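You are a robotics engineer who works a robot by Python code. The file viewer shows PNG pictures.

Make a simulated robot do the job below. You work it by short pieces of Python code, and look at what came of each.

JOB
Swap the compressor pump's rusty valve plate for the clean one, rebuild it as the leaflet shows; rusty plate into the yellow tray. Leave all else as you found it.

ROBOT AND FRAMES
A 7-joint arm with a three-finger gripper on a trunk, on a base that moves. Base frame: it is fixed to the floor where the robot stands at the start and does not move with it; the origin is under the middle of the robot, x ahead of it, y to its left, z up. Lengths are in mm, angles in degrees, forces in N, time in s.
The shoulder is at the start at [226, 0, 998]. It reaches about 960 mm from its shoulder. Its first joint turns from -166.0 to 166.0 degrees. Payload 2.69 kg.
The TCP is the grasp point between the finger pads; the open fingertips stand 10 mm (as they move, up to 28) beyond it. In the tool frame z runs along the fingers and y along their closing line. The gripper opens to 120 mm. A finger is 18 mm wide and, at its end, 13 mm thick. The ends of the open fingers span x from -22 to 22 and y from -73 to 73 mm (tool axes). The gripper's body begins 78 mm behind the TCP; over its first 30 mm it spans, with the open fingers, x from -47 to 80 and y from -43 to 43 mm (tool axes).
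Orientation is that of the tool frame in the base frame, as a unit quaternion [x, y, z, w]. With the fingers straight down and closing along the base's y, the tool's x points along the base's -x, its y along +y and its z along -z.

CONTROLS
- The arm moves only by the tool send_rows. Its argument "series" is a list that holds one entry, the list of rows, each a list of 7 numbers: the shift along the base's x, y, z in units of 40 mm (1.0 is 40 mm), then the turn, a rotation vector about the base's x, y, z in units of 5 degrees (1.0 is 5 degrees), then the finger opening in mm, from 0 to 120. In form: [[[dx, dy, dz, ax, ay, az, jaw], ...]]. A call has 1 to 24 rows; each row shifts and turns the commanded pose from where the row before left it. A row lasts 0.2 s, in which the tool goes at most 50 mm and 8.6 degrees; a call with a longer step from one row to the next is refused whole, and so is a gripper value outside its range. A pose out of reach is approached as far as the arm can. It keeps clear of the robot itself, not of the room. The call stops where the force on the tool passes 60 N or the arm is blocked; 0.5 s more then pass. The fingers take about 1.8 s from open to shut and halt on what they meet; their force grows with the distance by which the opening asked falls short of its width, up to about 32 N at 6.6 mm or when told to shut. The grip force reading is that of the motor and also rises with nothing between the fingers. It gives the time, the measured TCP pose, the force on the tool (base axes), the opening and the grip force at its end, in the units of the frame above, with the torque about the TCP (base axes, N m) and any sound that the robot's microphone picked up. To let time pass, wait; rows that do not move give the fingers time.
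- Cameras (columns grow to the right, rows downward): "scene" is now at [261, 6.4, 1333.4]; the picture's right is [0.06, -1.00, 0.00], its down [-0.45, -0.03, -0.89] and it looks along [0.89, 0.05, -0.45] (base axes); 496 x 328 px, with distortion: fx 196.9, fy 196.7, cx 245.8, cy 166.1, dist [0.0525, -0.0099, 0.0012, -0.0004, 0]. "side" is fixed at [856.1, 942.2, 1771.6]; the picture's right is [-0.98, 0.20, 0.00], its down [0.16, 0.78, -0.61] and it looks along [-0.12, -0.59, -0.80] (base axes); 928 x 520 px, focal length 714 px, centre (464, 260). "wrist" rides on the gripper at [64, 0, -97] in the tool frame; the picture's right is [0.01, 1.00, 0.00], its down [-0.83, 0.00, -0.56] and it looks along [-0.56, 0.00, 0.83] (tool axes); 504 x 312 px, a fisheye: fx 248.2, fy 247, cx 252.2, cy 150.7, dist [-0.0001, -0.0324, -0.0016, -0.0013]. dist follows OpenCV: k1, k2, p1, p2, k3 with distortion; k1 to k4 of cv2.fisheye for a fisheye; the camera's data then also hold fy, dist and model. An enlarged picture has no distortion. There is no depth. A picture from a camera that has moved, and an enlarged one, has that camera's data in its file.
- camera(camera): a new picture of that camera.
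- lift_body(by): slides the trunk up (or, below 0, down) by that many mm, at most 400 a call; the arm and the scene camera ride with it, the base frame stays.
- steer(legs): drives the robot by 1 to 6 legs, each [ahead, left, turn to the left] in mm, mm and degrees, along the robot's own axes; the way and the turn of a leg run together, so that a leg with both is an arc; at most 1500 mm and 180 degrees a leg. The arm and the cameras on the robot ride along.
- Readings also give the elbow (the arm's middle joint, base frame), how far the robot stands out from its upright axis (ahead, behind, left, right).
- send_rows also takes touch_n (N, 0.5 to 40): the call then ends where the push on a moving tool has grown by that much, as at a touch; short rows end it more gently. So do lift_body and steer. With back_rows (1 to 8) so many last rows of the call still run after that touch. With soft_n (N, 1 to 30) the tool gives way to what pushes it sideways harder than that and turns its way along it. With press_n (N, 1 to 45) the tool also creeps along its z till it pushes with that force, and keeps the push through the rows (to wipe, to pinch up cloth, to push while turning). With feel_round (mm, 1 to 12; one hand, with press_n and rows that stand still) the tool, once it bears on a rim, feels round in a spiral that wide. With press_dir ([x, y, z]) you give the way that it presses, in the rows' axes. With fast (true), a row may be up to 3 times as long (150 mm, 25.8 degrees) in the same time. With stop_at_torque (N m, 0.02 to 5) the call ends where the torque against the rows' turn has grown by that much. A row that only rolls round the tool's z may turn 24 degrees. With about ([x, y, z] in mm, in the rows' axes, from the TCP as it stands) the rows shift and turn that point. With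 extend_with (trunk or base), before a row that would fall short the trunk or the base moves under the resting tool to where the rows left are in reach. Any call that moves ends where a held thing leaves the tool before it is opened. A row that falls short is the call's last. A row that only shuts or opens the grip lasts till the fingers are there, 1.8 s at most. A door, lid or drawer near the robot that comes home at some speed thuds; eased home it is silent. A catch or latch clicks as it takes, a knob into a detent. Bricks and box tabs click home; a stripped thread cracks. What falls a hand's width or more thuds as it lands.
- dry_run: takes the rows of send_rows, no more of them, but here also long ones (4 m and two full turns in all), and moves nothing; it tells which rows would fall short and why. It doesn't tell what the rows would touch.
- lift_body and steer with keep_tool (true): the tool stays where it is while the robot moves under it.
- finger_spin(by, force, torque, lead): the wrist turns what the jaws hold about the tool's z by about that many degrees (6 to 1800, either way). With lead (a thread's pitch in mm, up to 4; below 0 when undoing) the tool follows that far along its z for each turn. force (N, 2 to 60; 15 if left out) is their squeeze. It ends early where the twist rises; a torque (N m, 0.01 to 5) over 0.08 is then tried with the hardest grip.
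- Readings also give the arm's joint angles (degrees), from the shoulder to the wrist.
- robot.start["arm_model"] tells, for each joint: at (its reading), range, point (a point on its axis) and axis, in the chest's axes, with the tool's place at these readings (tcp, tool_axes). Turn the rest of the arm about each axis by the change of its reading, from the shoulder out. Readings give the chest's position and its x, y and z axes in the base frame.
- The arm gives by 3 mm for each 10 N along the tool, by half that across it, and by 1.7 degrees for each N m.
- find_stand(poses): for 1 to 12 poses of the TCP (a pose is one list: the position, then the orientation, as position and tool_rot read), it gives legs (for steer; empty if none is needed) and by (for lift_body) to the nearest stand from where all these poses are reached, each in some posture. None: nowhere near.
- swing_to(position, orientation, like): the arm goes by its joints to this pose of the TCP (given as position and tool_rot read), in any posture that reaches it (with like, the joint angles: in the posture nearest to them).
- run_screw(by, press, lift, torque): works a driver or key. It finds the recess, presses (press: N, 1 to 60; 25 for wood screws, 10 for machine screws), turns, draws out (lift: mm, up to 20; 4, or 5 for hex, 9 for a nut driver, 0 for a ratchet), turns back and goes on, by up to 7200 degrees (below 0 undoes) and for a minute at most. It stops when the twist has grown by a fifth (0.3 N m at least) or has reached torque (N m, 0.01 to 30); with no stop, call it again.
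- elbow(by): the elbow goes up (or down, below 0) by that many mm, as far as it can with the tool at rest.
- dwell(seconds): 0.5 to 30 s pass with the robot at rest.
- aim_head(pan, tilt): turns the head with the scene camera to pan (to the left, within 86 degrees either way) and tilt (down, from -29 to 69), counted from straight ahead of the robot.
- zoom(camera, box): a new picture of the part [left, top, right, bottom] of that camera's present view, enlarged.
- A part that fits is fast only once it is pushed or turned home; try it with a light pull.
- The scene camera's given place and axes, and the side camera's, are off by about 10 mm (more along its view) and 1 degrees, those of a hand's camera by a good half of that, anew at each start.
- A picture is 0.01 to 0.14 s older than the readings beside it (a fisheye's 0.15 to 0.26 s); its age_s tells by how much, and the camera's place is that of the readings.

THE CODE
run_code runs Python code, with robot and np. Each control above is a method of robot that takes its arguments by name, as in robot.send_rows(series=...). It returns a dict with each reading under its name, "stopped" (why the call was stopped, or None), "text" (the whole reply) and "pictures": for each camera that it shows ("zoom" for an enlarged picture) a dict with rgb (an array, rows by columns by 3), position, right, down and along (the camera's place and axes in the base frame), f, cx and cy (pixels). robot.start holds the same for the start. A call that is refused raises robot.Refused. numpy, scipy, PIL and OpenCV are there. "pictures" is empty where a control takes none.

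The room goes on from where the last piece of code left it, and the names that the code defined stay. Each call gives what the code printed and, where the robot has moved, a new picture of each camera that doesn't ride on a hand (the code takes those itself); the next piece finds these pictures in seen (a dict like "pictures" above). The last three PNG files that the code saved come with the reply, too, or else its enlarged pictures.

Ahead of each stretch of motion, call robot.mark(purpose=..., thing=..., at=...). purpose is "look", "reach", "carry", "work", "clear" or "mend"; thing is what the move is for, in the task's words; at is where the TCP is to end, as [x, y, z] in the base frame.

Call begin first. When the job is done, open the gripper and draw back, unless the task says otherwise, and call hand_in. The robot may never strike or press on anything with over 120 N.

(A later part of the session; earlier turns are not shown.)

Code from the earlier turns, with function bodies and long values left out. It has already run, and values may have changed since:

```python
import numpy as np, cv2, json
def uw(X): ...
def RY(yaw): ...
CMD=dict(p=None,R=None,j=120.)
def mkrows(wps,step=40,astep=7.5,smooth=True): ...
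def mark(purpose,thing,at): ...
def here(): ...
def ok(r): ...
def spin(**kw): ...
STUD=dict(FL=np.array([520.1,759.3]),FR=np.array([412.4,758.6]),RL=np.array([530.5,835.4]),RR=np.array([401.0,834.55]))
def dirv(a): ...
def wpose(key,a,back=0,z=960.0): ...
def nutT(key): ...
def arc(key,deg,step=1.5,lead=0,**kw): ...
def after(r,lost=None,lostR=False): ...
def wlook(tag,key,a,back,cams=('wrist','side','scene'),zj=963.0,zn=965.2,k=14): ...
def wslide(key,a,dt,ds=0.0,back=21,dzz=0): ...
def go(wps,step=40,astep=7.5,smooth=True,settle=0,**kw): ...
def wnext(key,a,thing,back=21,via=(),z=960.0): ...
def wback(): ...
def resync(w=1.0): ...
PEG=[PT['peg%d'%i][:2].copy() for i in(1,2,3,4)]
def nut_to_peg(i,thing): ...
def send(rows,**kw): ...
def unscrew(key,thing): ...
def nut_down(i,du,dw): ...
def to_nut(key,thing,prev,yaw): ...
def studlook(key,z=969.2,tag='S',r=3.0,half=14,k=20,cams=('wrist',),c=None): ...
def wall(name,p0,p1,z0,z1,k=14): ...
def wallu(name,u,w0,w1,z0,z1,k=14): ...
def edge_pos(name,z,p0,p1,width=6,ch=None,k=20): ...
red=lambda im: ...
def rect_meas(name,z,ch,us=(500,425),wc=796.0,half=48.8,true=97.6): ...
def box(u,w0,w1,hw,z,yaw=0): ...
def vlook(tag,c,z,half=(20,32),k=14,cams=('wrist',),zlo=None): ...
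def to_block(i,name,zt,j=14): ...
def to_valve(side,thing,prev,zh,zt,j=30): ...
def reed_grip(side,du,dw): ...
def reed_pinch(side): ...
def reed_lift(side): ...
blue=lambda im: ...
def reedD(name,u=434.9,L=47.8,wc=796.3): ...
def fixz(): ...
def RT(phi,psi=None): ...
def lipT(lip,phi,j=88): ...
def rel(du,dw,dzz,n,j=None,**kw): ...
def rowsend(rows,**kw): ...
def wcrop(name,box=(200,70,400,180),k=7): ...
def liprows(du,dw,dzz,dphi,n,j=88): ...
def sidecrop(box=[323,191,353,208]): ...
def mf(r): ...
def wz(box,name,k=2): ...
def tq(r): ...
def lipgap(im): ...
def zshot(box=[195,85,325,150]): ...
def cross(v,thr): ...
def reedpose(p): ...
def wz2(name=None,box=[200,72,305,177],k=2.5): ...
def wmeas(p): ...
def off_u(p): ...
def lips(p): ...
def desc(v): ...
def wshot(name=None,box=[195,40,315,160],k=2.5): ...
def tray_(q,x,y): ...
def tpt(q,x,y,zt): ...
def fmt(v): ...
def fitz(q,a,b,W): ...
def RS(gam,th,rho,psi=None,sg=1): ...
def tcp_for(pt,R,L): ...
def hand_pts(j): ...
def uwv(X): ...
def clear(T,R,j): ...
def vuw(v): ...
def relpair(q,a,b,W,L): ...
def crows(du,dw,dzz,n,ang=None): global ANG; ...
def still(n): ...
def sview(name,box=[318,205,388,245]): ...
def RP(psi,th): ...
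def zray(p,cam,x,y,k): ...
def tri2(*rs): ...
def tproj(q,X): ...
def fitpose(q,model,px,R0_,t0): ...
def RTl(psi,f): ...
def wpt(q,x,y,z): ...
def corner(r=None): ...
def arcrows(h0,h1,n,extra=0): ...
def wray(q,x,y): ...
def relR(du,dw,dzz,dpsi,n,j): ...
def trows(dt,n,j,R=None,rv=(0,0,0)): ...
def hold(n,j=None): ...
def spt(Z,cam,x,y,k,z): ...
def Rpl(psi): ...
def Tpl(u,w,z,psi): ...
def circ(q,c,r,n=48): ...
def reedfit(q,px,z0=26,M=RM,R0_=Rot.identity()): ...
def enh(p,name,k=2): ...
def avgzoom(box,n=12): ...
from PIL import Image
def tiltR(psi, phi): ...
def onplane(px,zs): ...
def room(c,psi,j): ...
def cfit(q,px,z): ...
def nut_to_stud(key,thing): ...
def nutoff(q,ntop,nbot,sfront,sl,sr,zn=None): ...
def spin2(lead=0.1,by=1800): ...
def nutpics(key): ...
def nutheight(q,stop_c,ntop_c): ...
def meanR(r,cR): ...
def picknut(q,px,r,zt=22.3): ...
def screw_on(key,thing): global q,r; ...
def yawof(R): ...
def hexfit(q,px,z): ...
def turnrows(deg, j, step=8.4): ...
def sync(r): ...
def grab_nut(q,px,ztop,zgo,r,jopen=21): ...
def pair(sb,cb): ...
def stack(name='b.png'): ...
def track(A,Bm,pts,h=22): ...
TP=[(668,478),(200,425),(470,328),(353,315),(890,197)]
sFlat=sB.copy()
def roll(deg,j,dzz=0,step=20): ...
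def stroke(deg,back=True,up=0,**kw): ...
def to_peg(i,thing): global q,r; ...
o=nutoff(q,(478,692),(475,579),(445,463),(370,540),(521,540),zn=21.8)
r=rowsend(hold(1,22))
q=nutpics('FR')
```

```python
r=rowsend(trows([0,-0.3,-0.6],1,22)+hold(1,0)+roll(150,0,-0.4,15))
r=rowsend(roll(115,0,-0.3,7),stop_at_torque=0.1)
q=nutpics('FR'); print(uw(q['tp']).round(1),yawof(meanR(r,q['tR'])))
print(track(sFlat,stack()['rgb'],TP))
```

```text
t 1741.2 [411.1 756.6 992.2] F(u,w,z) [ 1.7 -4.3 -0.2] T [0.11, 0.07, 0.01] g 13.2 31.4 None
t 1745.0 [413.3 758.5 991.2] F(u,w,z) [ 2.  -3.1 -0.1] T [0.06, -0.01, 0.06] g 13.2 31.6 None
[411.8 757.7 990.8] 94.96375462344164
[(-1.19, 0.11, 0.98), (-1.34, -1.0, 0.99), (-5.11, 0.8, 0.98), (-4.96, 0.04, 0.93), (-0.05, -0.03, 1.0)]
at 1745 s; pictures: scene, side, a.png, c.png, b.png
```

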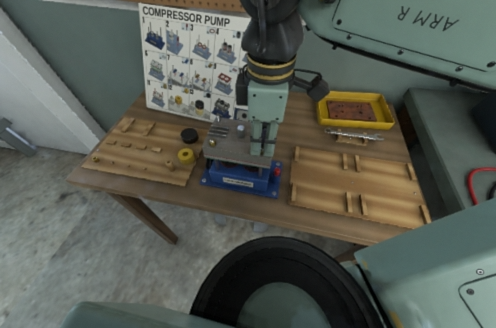

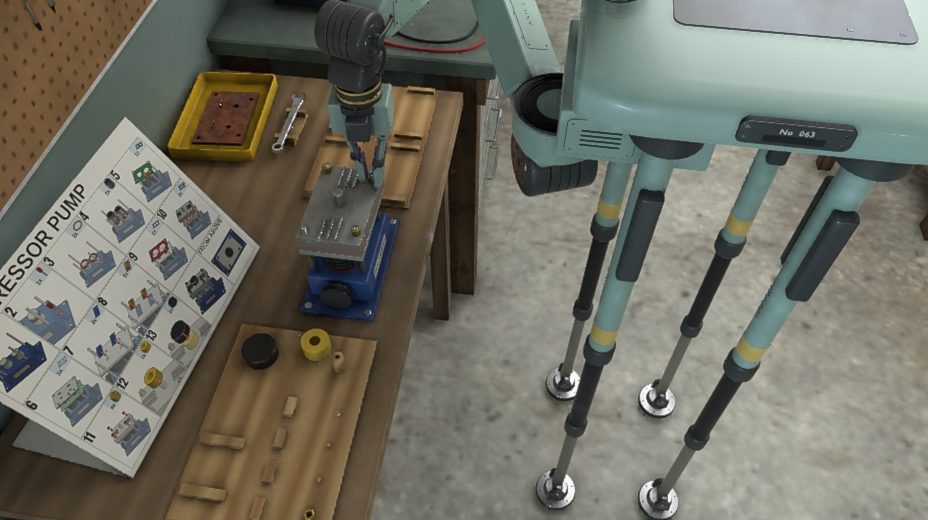

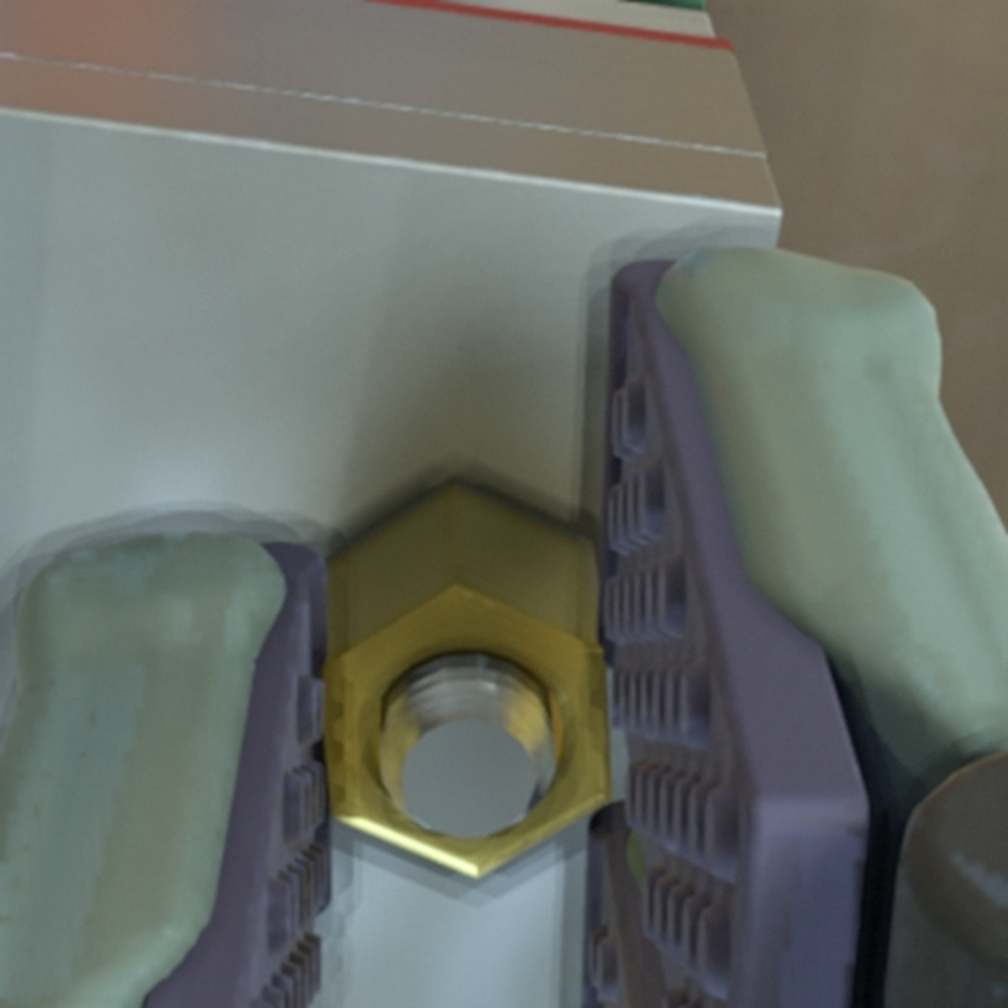

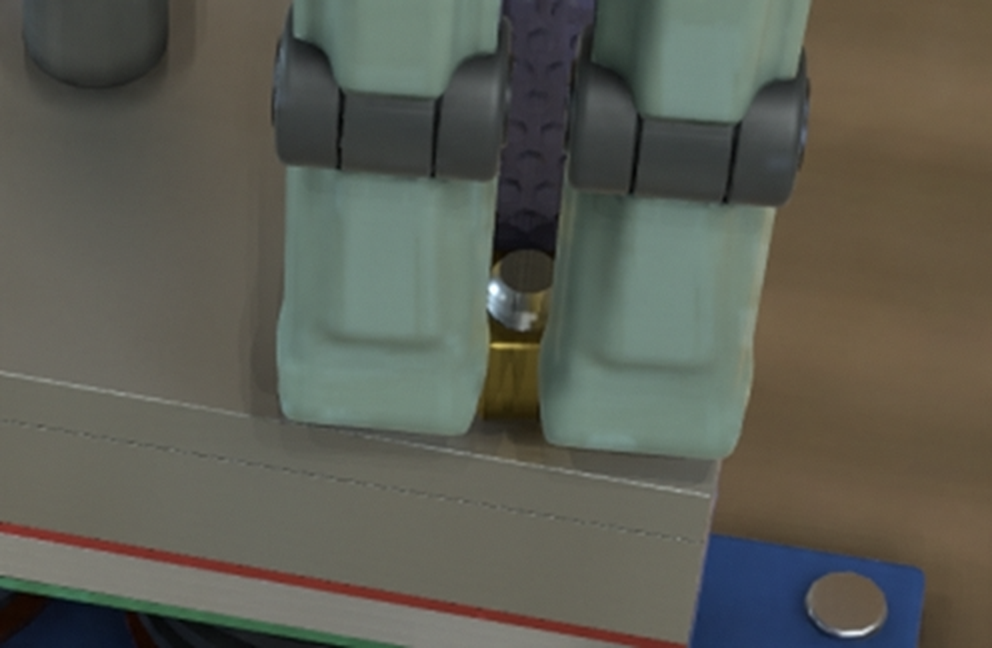

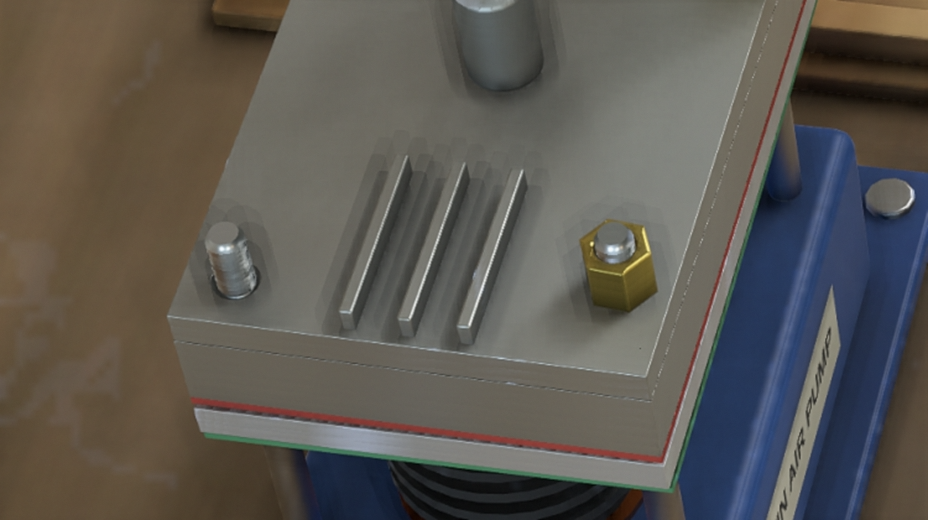

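```python
mark('clear','nut 3',(*STUD['FR'],1010))
r=rowsend(hold(1,23)); sync(r); h=here(); ya=yawof(CMD['R'])-360
mark('reach','nut 4',(*PEG[3],839))
wps=[((h[0],h[1],1002),None,23,10),((h[0]+15,h[1]-2,1024),ya+12,23,25),((620,756,1015),ya+65,23),((PEG[3][0]-20,757,915),-126,23),((*PEG[3],882),-120,23,25),((*PEG[3],858),-120,23,14)]
r=go(wps,step=44,astep=8,settle=3)
q=wshot('a.png',[215,60,295,140],2); print(uw(q['tp']).round(1))
```

```text
t 1745.9 [413.3 758.5 991.2] F(u,w,z) [0.8 0.2 0.3] T [0.0, 0.01, 0.02] g 23.0 0.0 None
t1751.2 read [887.3, 755.7, 883.5] F [0.1, 0.3, 0.1] T [-0.02, 0.01, -0.02] g 23.0 0.0 J [-23, 102, -86, 78, -79, 96, 42]
    est [887.49, 755.39, 883.75] rot [-0.12, -0.04, -120.68] resid [-1.6, 0.8, 0.9] [-0.03, -0.17, 0.12]
t1752.5 read [890.0, 755.7, 858.1] F [-1.1, -0.6, -0.2] T [-0.01, 0.01, 0.0] g 23.0 0.0 J [-23, 100, -88, 79, -81, 94, 42]
    mean force: [0.13, 0.4, -0.08]
    est [889.93, 755.47, 858.64] rot [0.03, 0.01, -119.87] resid [-0.1, 0.8, 0.0] [0.07, 0.34, 0.16]
[889.7 756.1 859.2]
at 1753 s; pictures: scene, side, a.png
```

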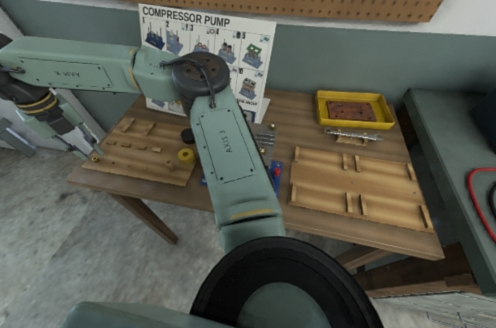

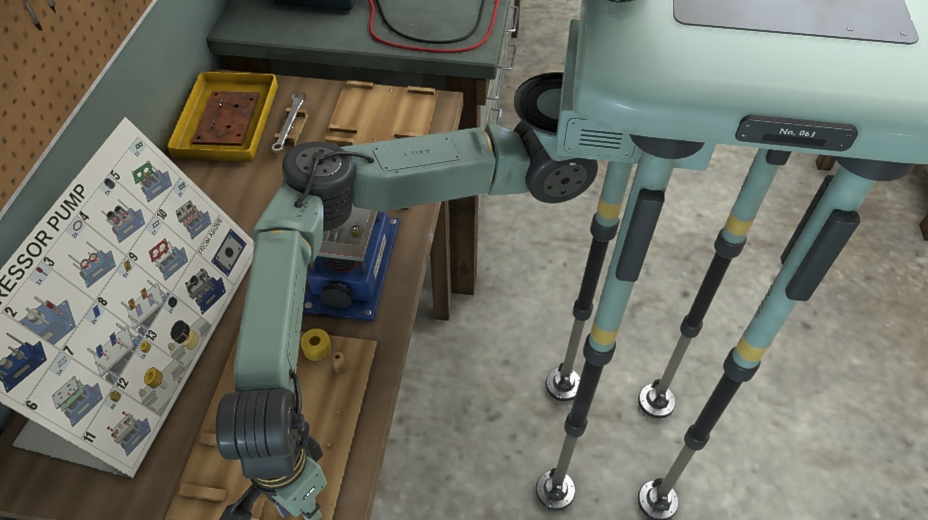

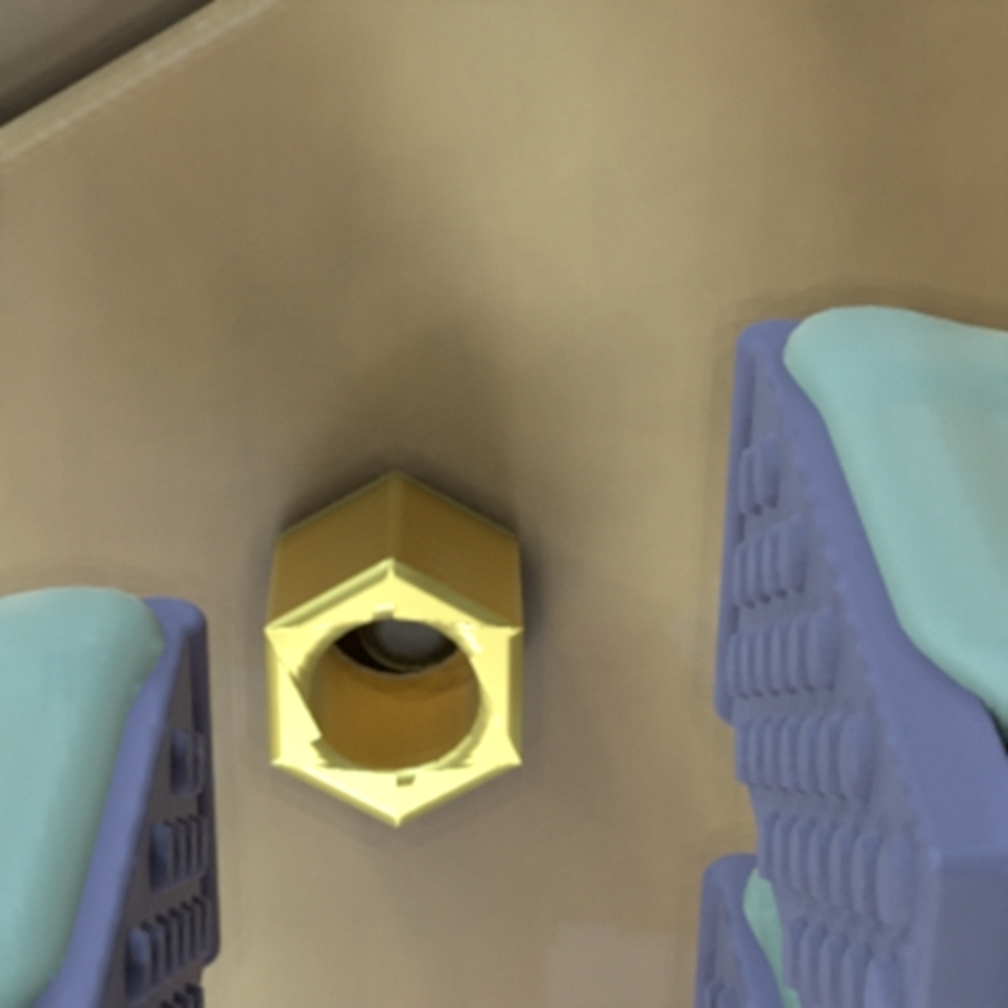

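```python
z=(uw(q['tp'])[2]+uw(r['position'])[2])/2-816.5; c=tpt(q,394,695,z); print(c.round(2))
CMD['R']=RY(-120)
r=rowsend(trows([c[0]-0.3,c[1],z-22.3-6],2,23)+trows([0,0,6],2,23),touch_n=3)
if not r['stopped']:
    r=rowsend(hold(3,0)); sync(r); CMD['j']=0; h=here(); s=STUD['RL']
    mark('carry','nut 4',(*s,993))
    wps=[((h[0],h[1],h[2]+18),-120,0,9),((h[0]-25,h[1]+6,905),-105,0,25),((690,800,1008),-50,0,34),((s[0]+25,s[1]-3,1026),-6,0,34),((s[0],s[1],1018),0,0,18),((s[0],s[1],1007),0,0,8)]
    r=go(wps,settle=3)
q=wshot('a.png',[215,60,295,140],2); print(uw(q['tp']).round(1))
```

```text
[-2.7 -3.4 42.2]
t 1753.9 [890.  750.5 838.9] F(u,w,z) [-0.6 -0.6  1.1] T [0.01, -0.01, 0.02] g 23.0 0.0 None
t 1755.0 [889.6 750.8 838.5] F(u,w,z) [0.4 0.8 1.5] T [0.04, 0.01, -0.03] g 13.1 31.9 None
t1757.8 read [770.5, 779.2, 959.9] F [-0.2, 0.4, 0.4] T [0.01, 0.03, 0.01] g 0.1 25.6 J [-4, 107, -76, 95, -72, 102, -2]
    heard: thud | stopped in row 12: the held thing left the tool; the commanded pose is now the measured one
    est [769.71, 779.83, 960.01] rot [-0.1, 0.25, -75.53] resid [239.2, -55.6, -48.4] [-0.18, 0.46, -75.53]
[768.9 780.5 960.1]
at 1758 s; pictures: scene, side, a.png
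```

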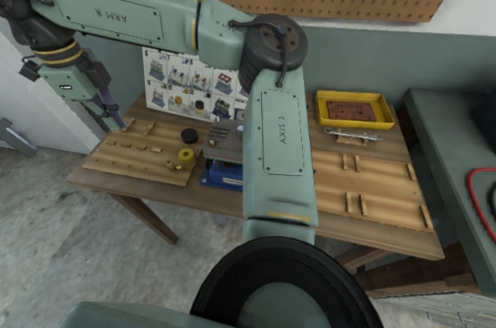

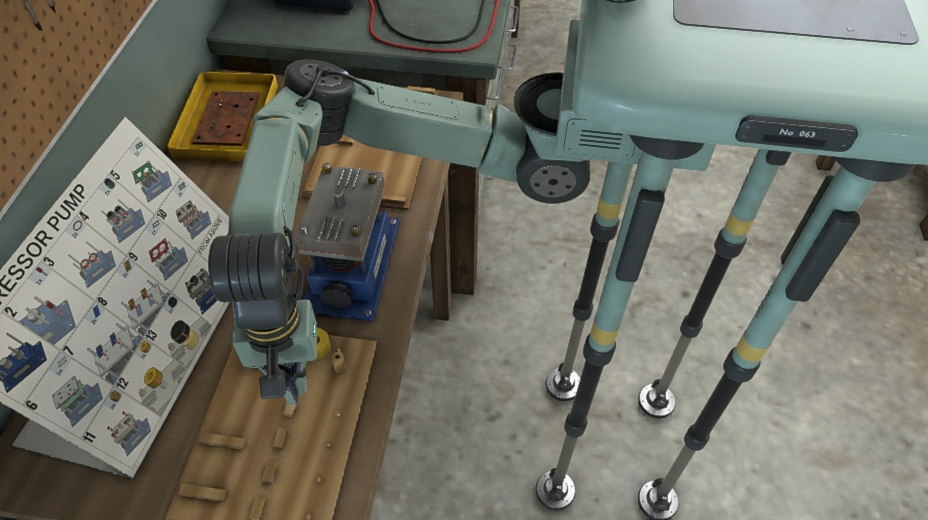

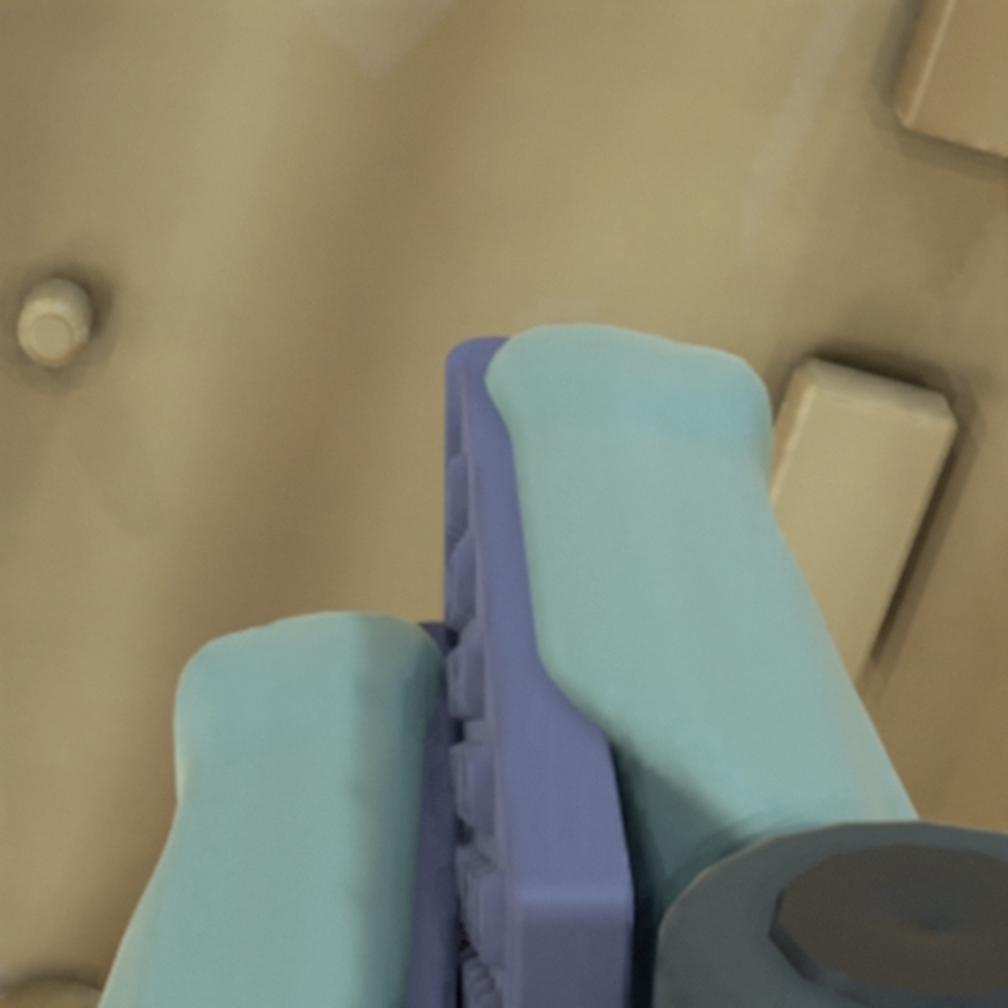

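```python
ps=robot.zoom(camera='side',box=[300,325,400,395])['pictures']['zoom']; Image.fromarray(ps['rgb']).save('a.png')
pc=robot.zoom(camera='scene',box=[150,135,210,190])['pictures']['zoom']
Image.fromarray(pc['rgb']).resize((pc['rgb'].shape[1]*2,pc['rgb'].shape[0]*2),Image.LANCZOS).save('b.png')
pw=robot.camera(camera='wrist')['pictures']['wrist']
Image.fromarray(pw['rgb']).resize((1008,624),Image.LANCZOS).save('c.png')
```

```text
at 1758 s; pictures: a.png, b.png, c.png
```

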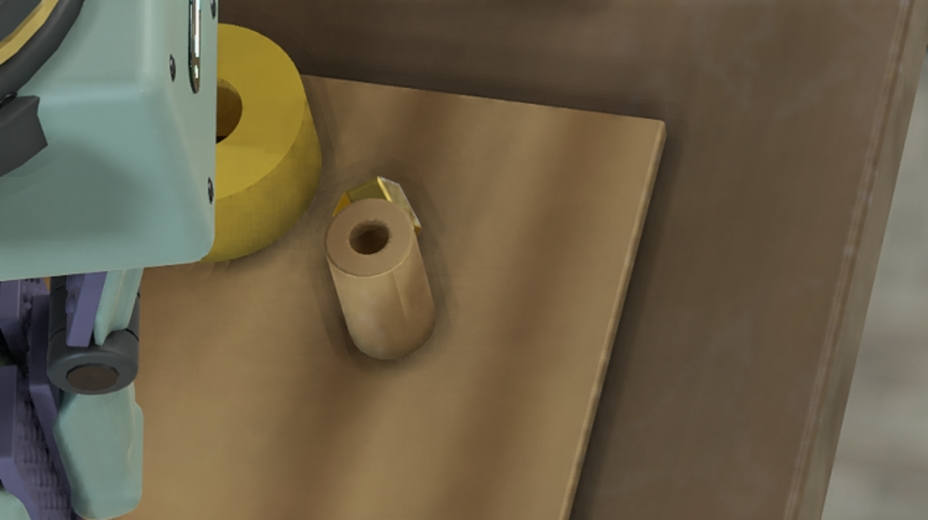

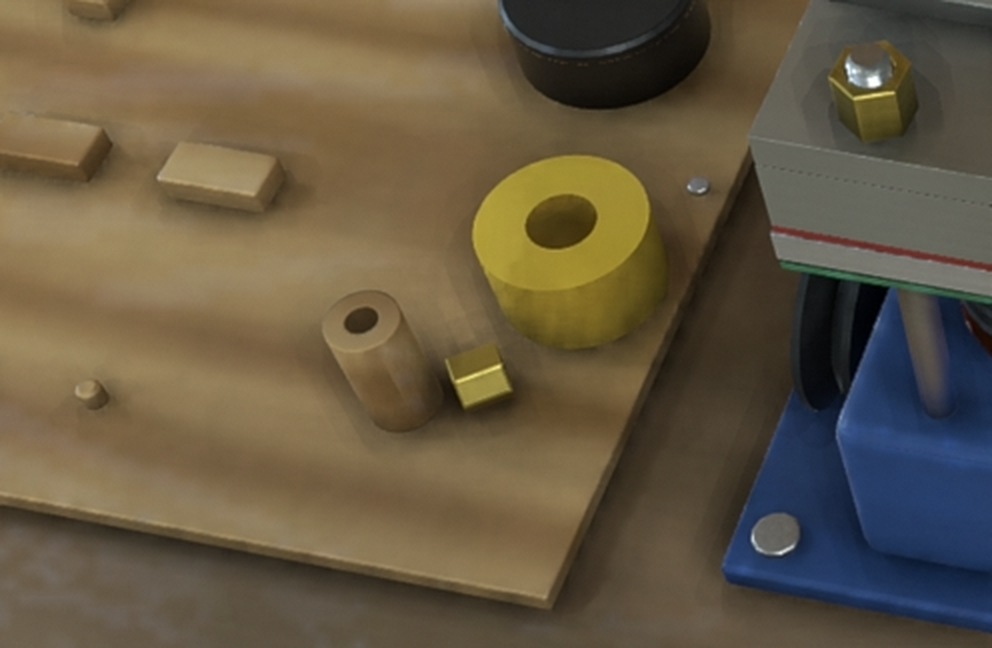

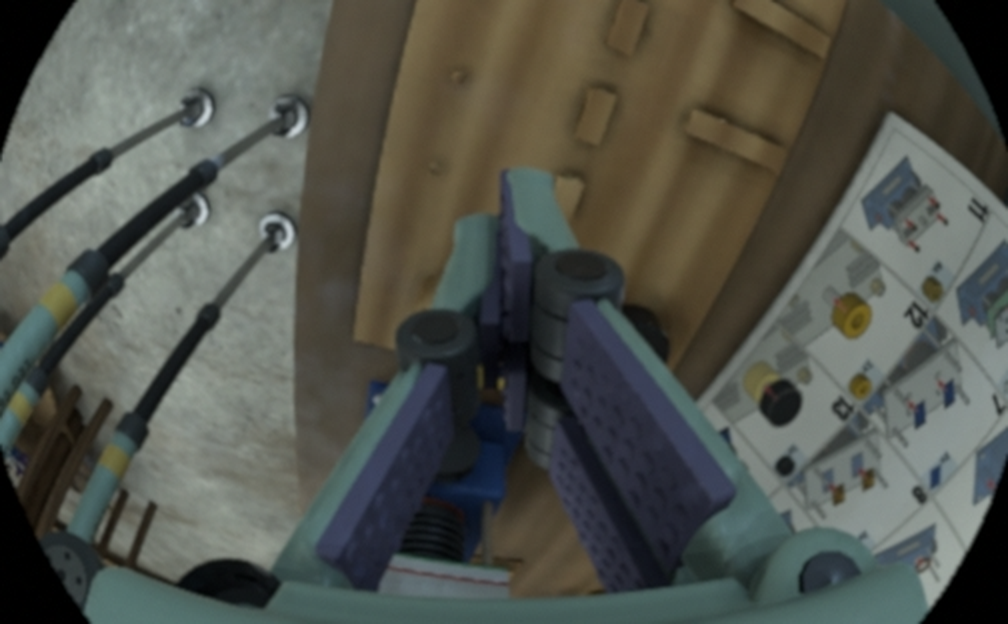

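```python
pc=robot.zoom(camera='scene',box=[166,156,190,178])['pictures']['zoom']
Image.fromarray(pc['rgb']).resize((pc['rgb'].shape[1]*2,pc['rgb'].shape[0]*2),Image.LANCZOS).save('b.png')
ps=robot.zoom(camera='side',box=[320,340,356,372])['pictures']['zoom']; Image.fromarray(ps['rgb']).save('a.png')
```

```text
at 1758 s; pictures: b.png, a.png
```

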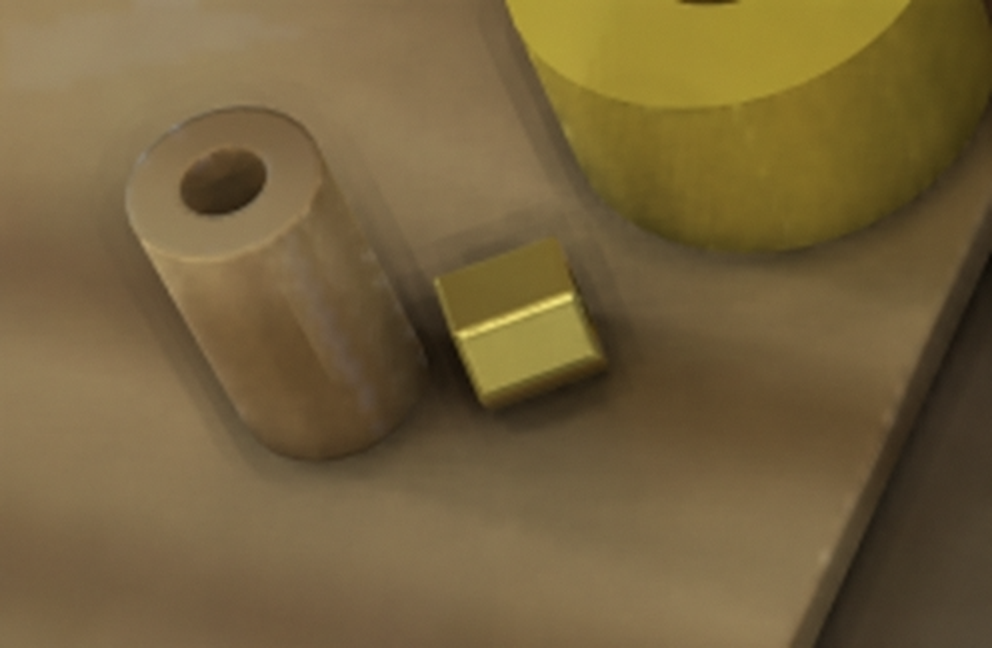

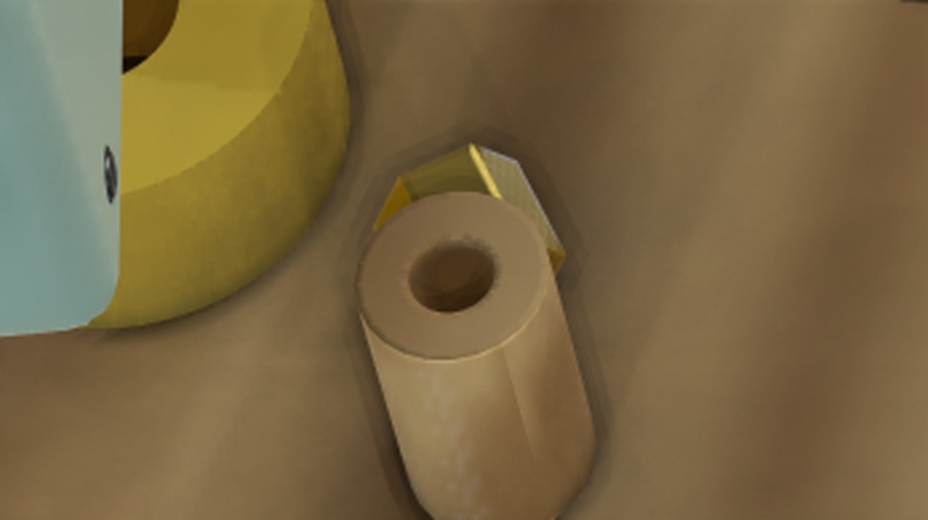

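```python
print('tube',tri2(zray(ps,'side',454,276,1),zray(pc,'scene',224,182,2)))
print('v1',tri2(zray(ps,'side',472,145,1),zray(pc,'scene',574,295,2)),'v2',tri2(zray(ps,'side',401,179,1),zray(pc,'scene',557,238,2)),'v3',tri2(zray(ps,'side',517,161,1),zray(pc,'scene',606,360,2)),tri2(zray(ps,'side',565,254,1),zray(pc,'scene',482,402,2)))
TF=np.array([spt(pc,'scene',*p,2,817.5) for p in [(435,277),(557,238),(574,295),(455,336)]]); print(TF.round(1))
NC=TF.mean(0)[:2]; nax=(TF[1]+TF[2]-TF[0]-TF[3])[:2]; print(NC,np.linalg.norm(nax)/2); nax/=np.linalg.norm(nax); print(nax)
pc2=robot.zoom(camera='scene',box=[170,140,205,170])['pictures']['zoom']
Image.fromarray(pc2['rgb']).resize((pc2['rgb'].shape[1]*2,pc2['rgb'].shape[0]*2),Image.LANCZOS).save('b.png')
```

```text
tube (array([666.1, 767.9, 838.8]), np.float64(0.16639399044202746))
v1 (array([640.5, 775.5, 817.4]), np.float64(0.0071062254776033005)) v2 (array([644.9, 781.5, 817.2]), np.float64(0.1764289545293274)) v3 (array([638. , 772.7, 810.8]), np.float64(0.10385098637111541)) (array([647.6, 765.4, 811.3]), np.float64(0.01699092456818576))
[[654.6 774.8 817.5]
 [644.7 781.5 817.5]
 [640.5 775.4 817.5]
 [649.8 768.6 817.5]]
[647.4 775.1] 11.768279108209427
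[-0.8  0.6]
at 1758 s; pictures: b.png
```

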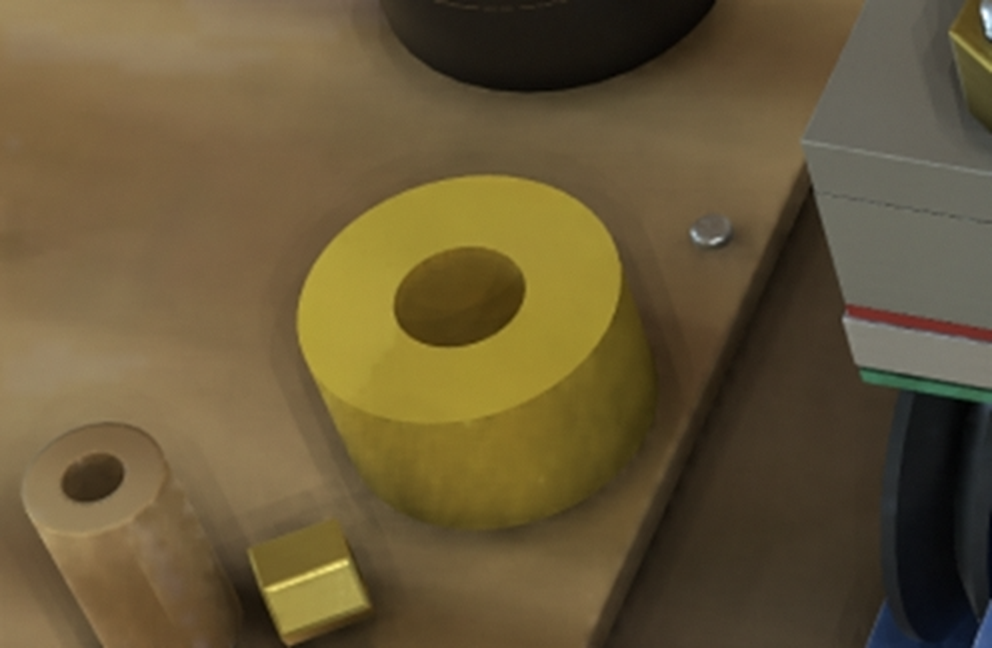

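```python
FC=spt(pc2,'scene',460,297,2,829.2)[:2]; print('filter',FC)
TB=np.array([666.1,767.9]); nb=np.array([nax[1],-nax[0]]); print(nb,(TB-NC)@nax,(TB-NC)@nb,(FC-NC)@nax,(FC-NC)@nb)
psn=np.degrees(np.arctan2(-nax[0],-nax[1]))-360; print(psn)
G=NC+nax*-2.7+nb*-1.0
sync(r); CMD['j']=0
wps=[((690,778,935),-150,19),((G[0]+2,G[1],895),psn+12,19),((*G,873),psn,19,12)]
w2=wps+[((*G,836),psn,19),((*G,885),psn,0),((680,765,890),tiltR(-205,30),0),((700,745,868),tiltR(-183,72),0),((706,740,832),tiltR(-180,86),0)]
rows=mkrows(w2,step=200,astep=20,smooth=False)[0]
d=robot.dry_run(series=[[[float(x) for x in r_] for r_ in rows]]); print(len(rows),d['text'])
```

```text
filter [636.5 812.2]
[0.6 0.8] -19.41059193560451 4.933291557045163 30.331741963454125 24.059107608394218
-234.76036887877655
19 every row is in reach
at 1758 s; pictures: scene, side
```

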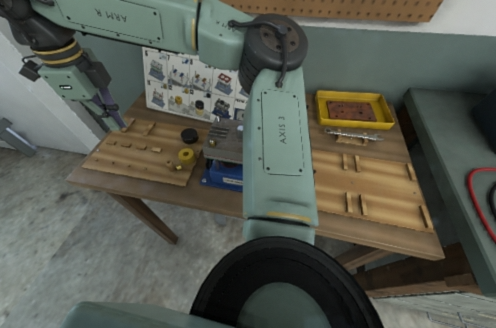

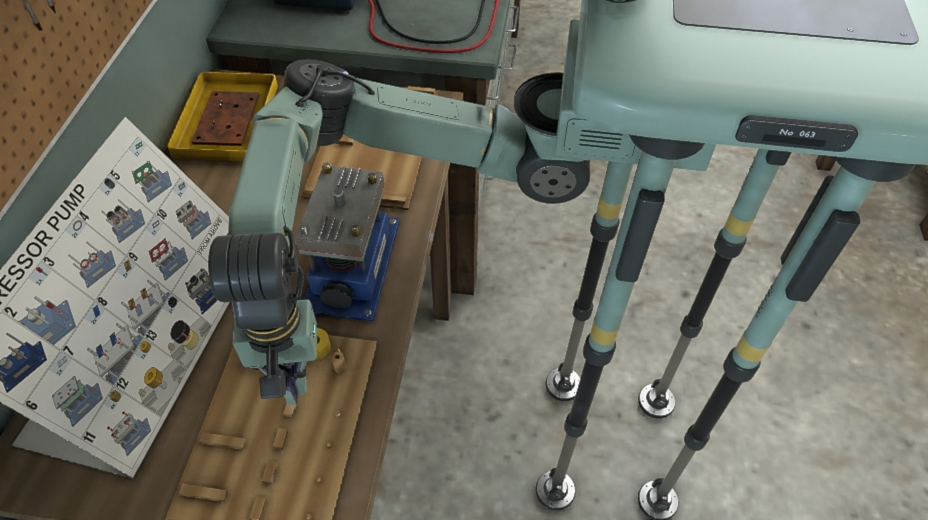

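```python
G=NC+nax*-1.6+nb*-0.8
mark('mend','nut 4',(*G,836))
wps=[((700,778,940),-150,19),((G[0]+3,G[1],898),psn+12,19),((*G,873),psn,19,12)]
r=go(wps,astep=8,settle=3)
q=wshot('a.png',[195,35,315,155],2); print(uw(q['tp']).round(1))
sview('b.png',[270,250,400,380])
```

```text
t1762.8 read [648.8, 773.2, 875.0] F [-0.6, 0.2, -1.0] T [-0.02, 0.02, -0.01] g 18.8 0.2 J [18, 110, -83, 120, -70, 86, 156]
    est [648.16, 773.17, 875.27] rot [-0.12, -0.05, 126.27] resid [-0.5, -0.4, 0.3] [-0.15, 0.13, 0.05]
t1763.7 read [647.7, 773.7, 873.5] F [0.2, -1.6, -0.7] T [-0.02, 0.03, 0.01] g 18.8 0.0 J [18, 110, -84, 120, -70, 85, 156]
    mean force: [-0.18, -0.13, 0.16]
    est [647.83, 773.23, 873.4] rot [-0.17, -0.1, 125.25] resid [-0.2, 0.1, 0.4] [-0.16, 0.06, -0.04]
[647.8 773.  873.8]
at 1764 s; pictures: scene, side, a.png, b.png
```

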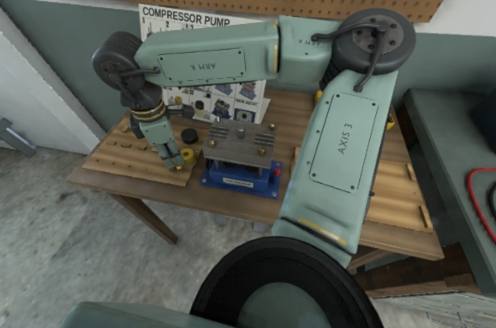

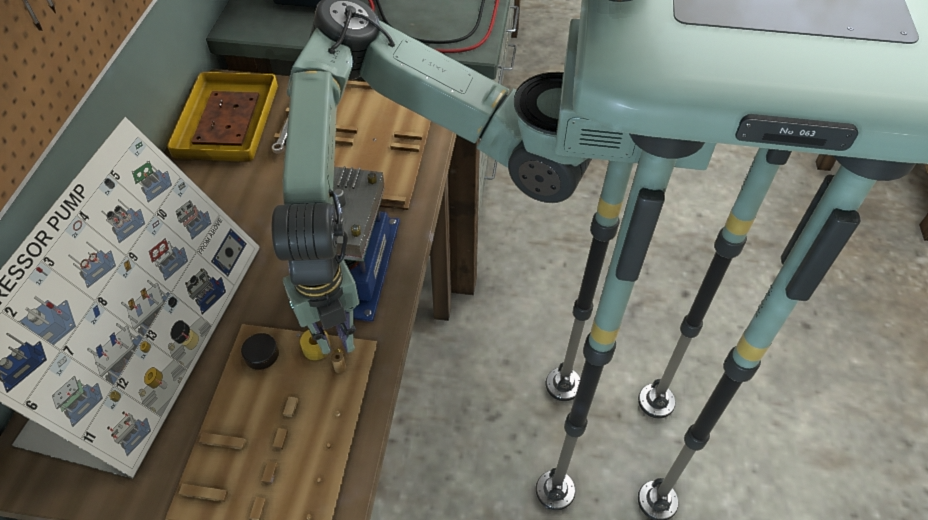

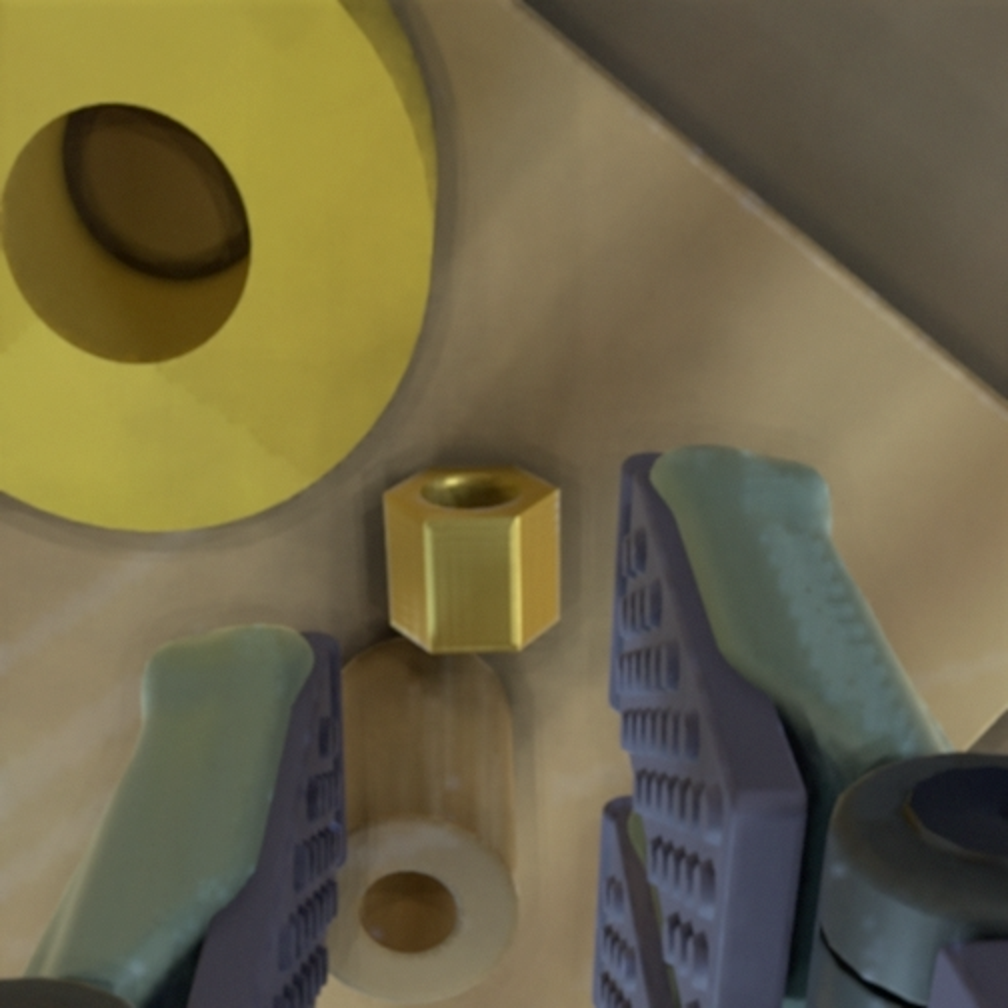

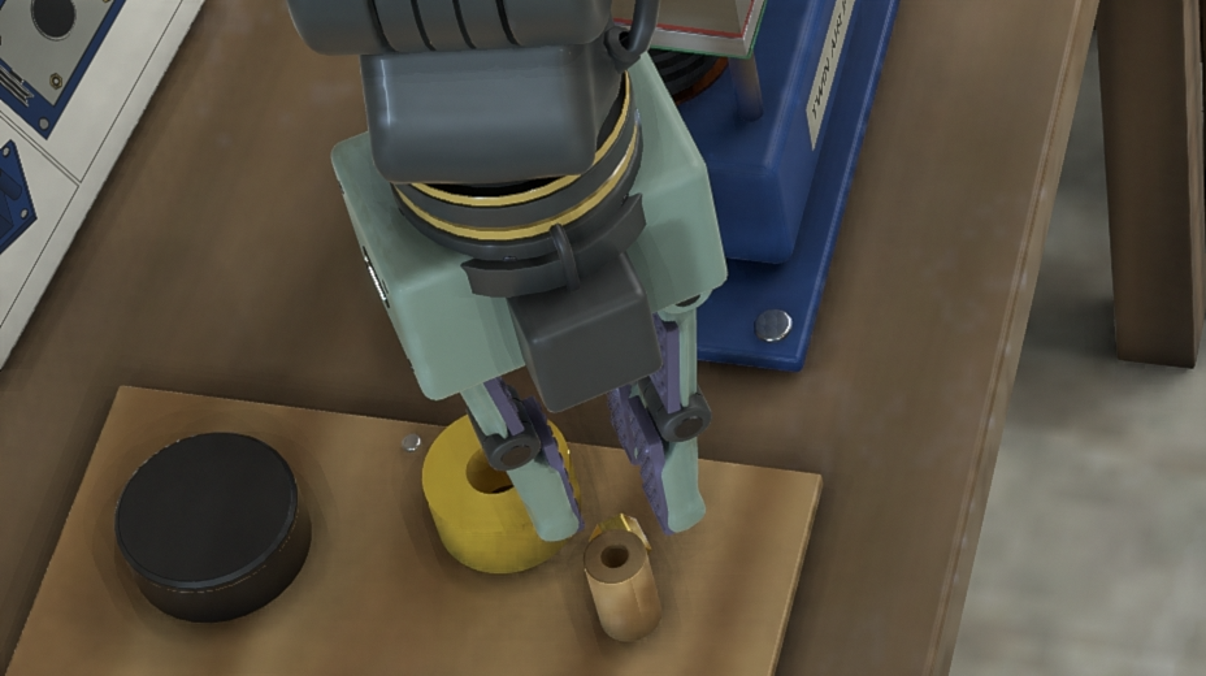

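```python
zT=873.6
print('nut top',[tpt(q,*p,zT-817.5).round(1) for p in [(425,518),(520,517),(522,650),(428,652)]],fitz(q,(384,491),(560,489),15.0))
print('tube',cfit(q,[(517,915),(410,818),(410,1001),(345,840),(485,848),(485,975)],zT-838.8))
print('filter',cfit(q,[(342,0),(410,120),(435,230),(415,365),(340,465),(250,515),(150,532),(60,518),(0,492)],zT-829.2))
```

```text
nut top [array([ 6.5, -3.9, 56.1]), array([ 6.6,  3.9, 56.1]), array([-5.4,  4.4, 56.1]), array([-5.6, -3.8, 56.1])] 61.54993707137419
tube (array([-18.8,  -5. ]), np.float64(8.643250373216162))
filter (array([ 31.1, -24.4]), np.float64(21.557068086309133))
at 1764 s; pictures: none, as the robot has not moved
```

```python
CMD['R']=RY(psn)
r=rowsend(trows([-0.7,0.1,2],1,19)+trows([0,0,38],10,19),touch_n=2.5)
if uw(r['position'])[2]<836.5:
    r=rowsend((trows([0,0,-0.8],1,0) if r['stopped'] else [])+hold(3,0))
q=wshot('a.png',[195,45,315,165],2); print(uw(q['tp']).round(1))
```

```text
t 1766.7 [649.6 770.9 834.8] F(u,w,z) [ 0.3  1.1 -0.4] T [0.03, -0.01, 0.03] g 18.8 0.0 stopped in row 11: the force on the tool changed by as much as was asked; the commanded pose now lies on the row's line, as far along as the tool got
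t 1768.1 [648.8 773.7 835.3] F(u,w,z) [0.1 2.2 0.8] T [-0.05, -0.04, -0.02] g 15.2 31.9 None
[648.7 772.6 834.9]
at 1768 s; pictures: scene, side, a.png
```

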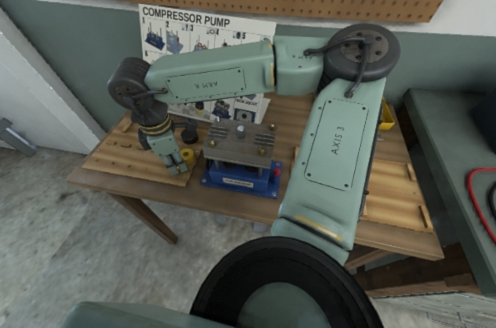

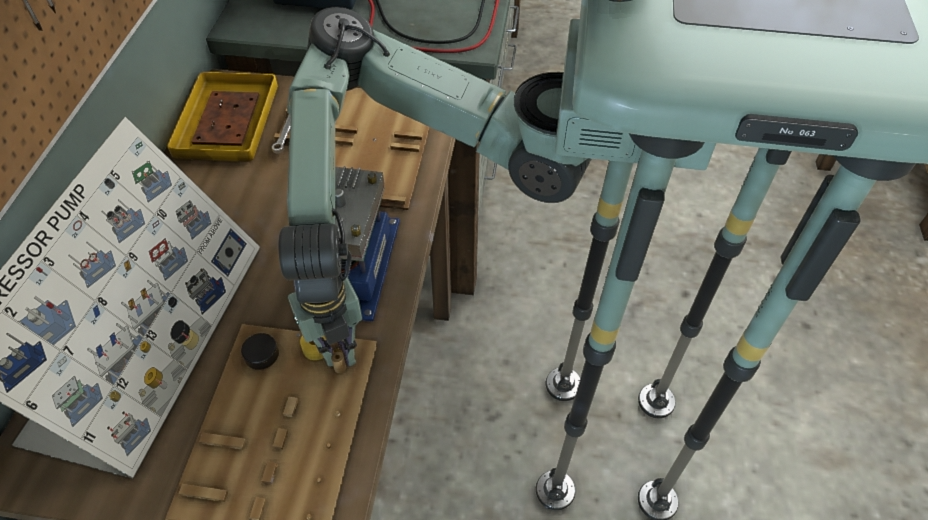

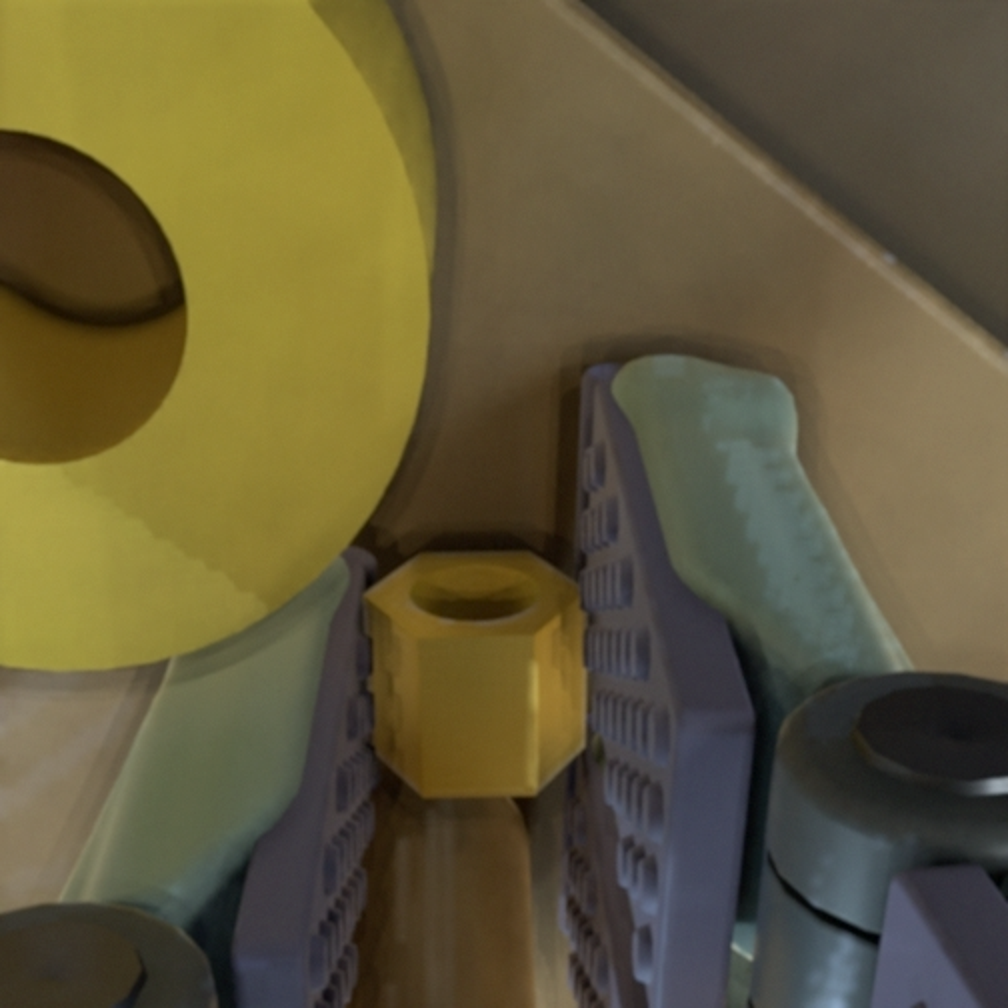

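```python
ps=robot.zoom(camera='side',box=[340,330,420,420])['pictures']['zoom']
sync(r); CMD['j']=0; h=here()
mark('mend','nut 4',(706,741,831))
wps=[((h[0],h[1],880),psn,0,8),((680,765,888),tiltR(-205,30),0,12),((700,745,868),tiltR(-183,72),0,12),((706,741,842),tiltR(-180,87),0,10)]
r=go(wps,astep=5.5,settle=3)
q=wshot('a.png',[195,45,315,165],2); print(uw(q['tp']).round(1))
sview('b.png',[300,330,460,430])
```

```text
t1773.3 read [699.3, 745.7, 866.8] F [-0.3, 0.2, -0.7] T [-0.06, -0.02, -0.06] g 14.9 31.8 J [-31, 122, -120, 132, -110, 115, 159]
    est [699.64, 745.54, 866.58] rot [2.65, -104.32, 143.17] resid [-0.5, 0.5, 0.3] [-0.22, 0.01, -0.08]
t1774.7 read [705.5, 741.7, 841.4] F [-0.3, 0.1, 0.4] T [-0.01, -0.02, 0.0] g 14.9 31.8 J [-52, 122, -144, 129, -109, 115, 172]
    mean force: [0.0, -0.2, -0.32]
    est [705.42, 741.55, 842.09] rot [0.09, -123.86, 130.52] resid [-0.6, 0.5, -0.2] [0.28, -0.05, -0.22]
[704.7 742.  842.6]
at 1775 s; pictures: scene, side, a.png, b.png
```

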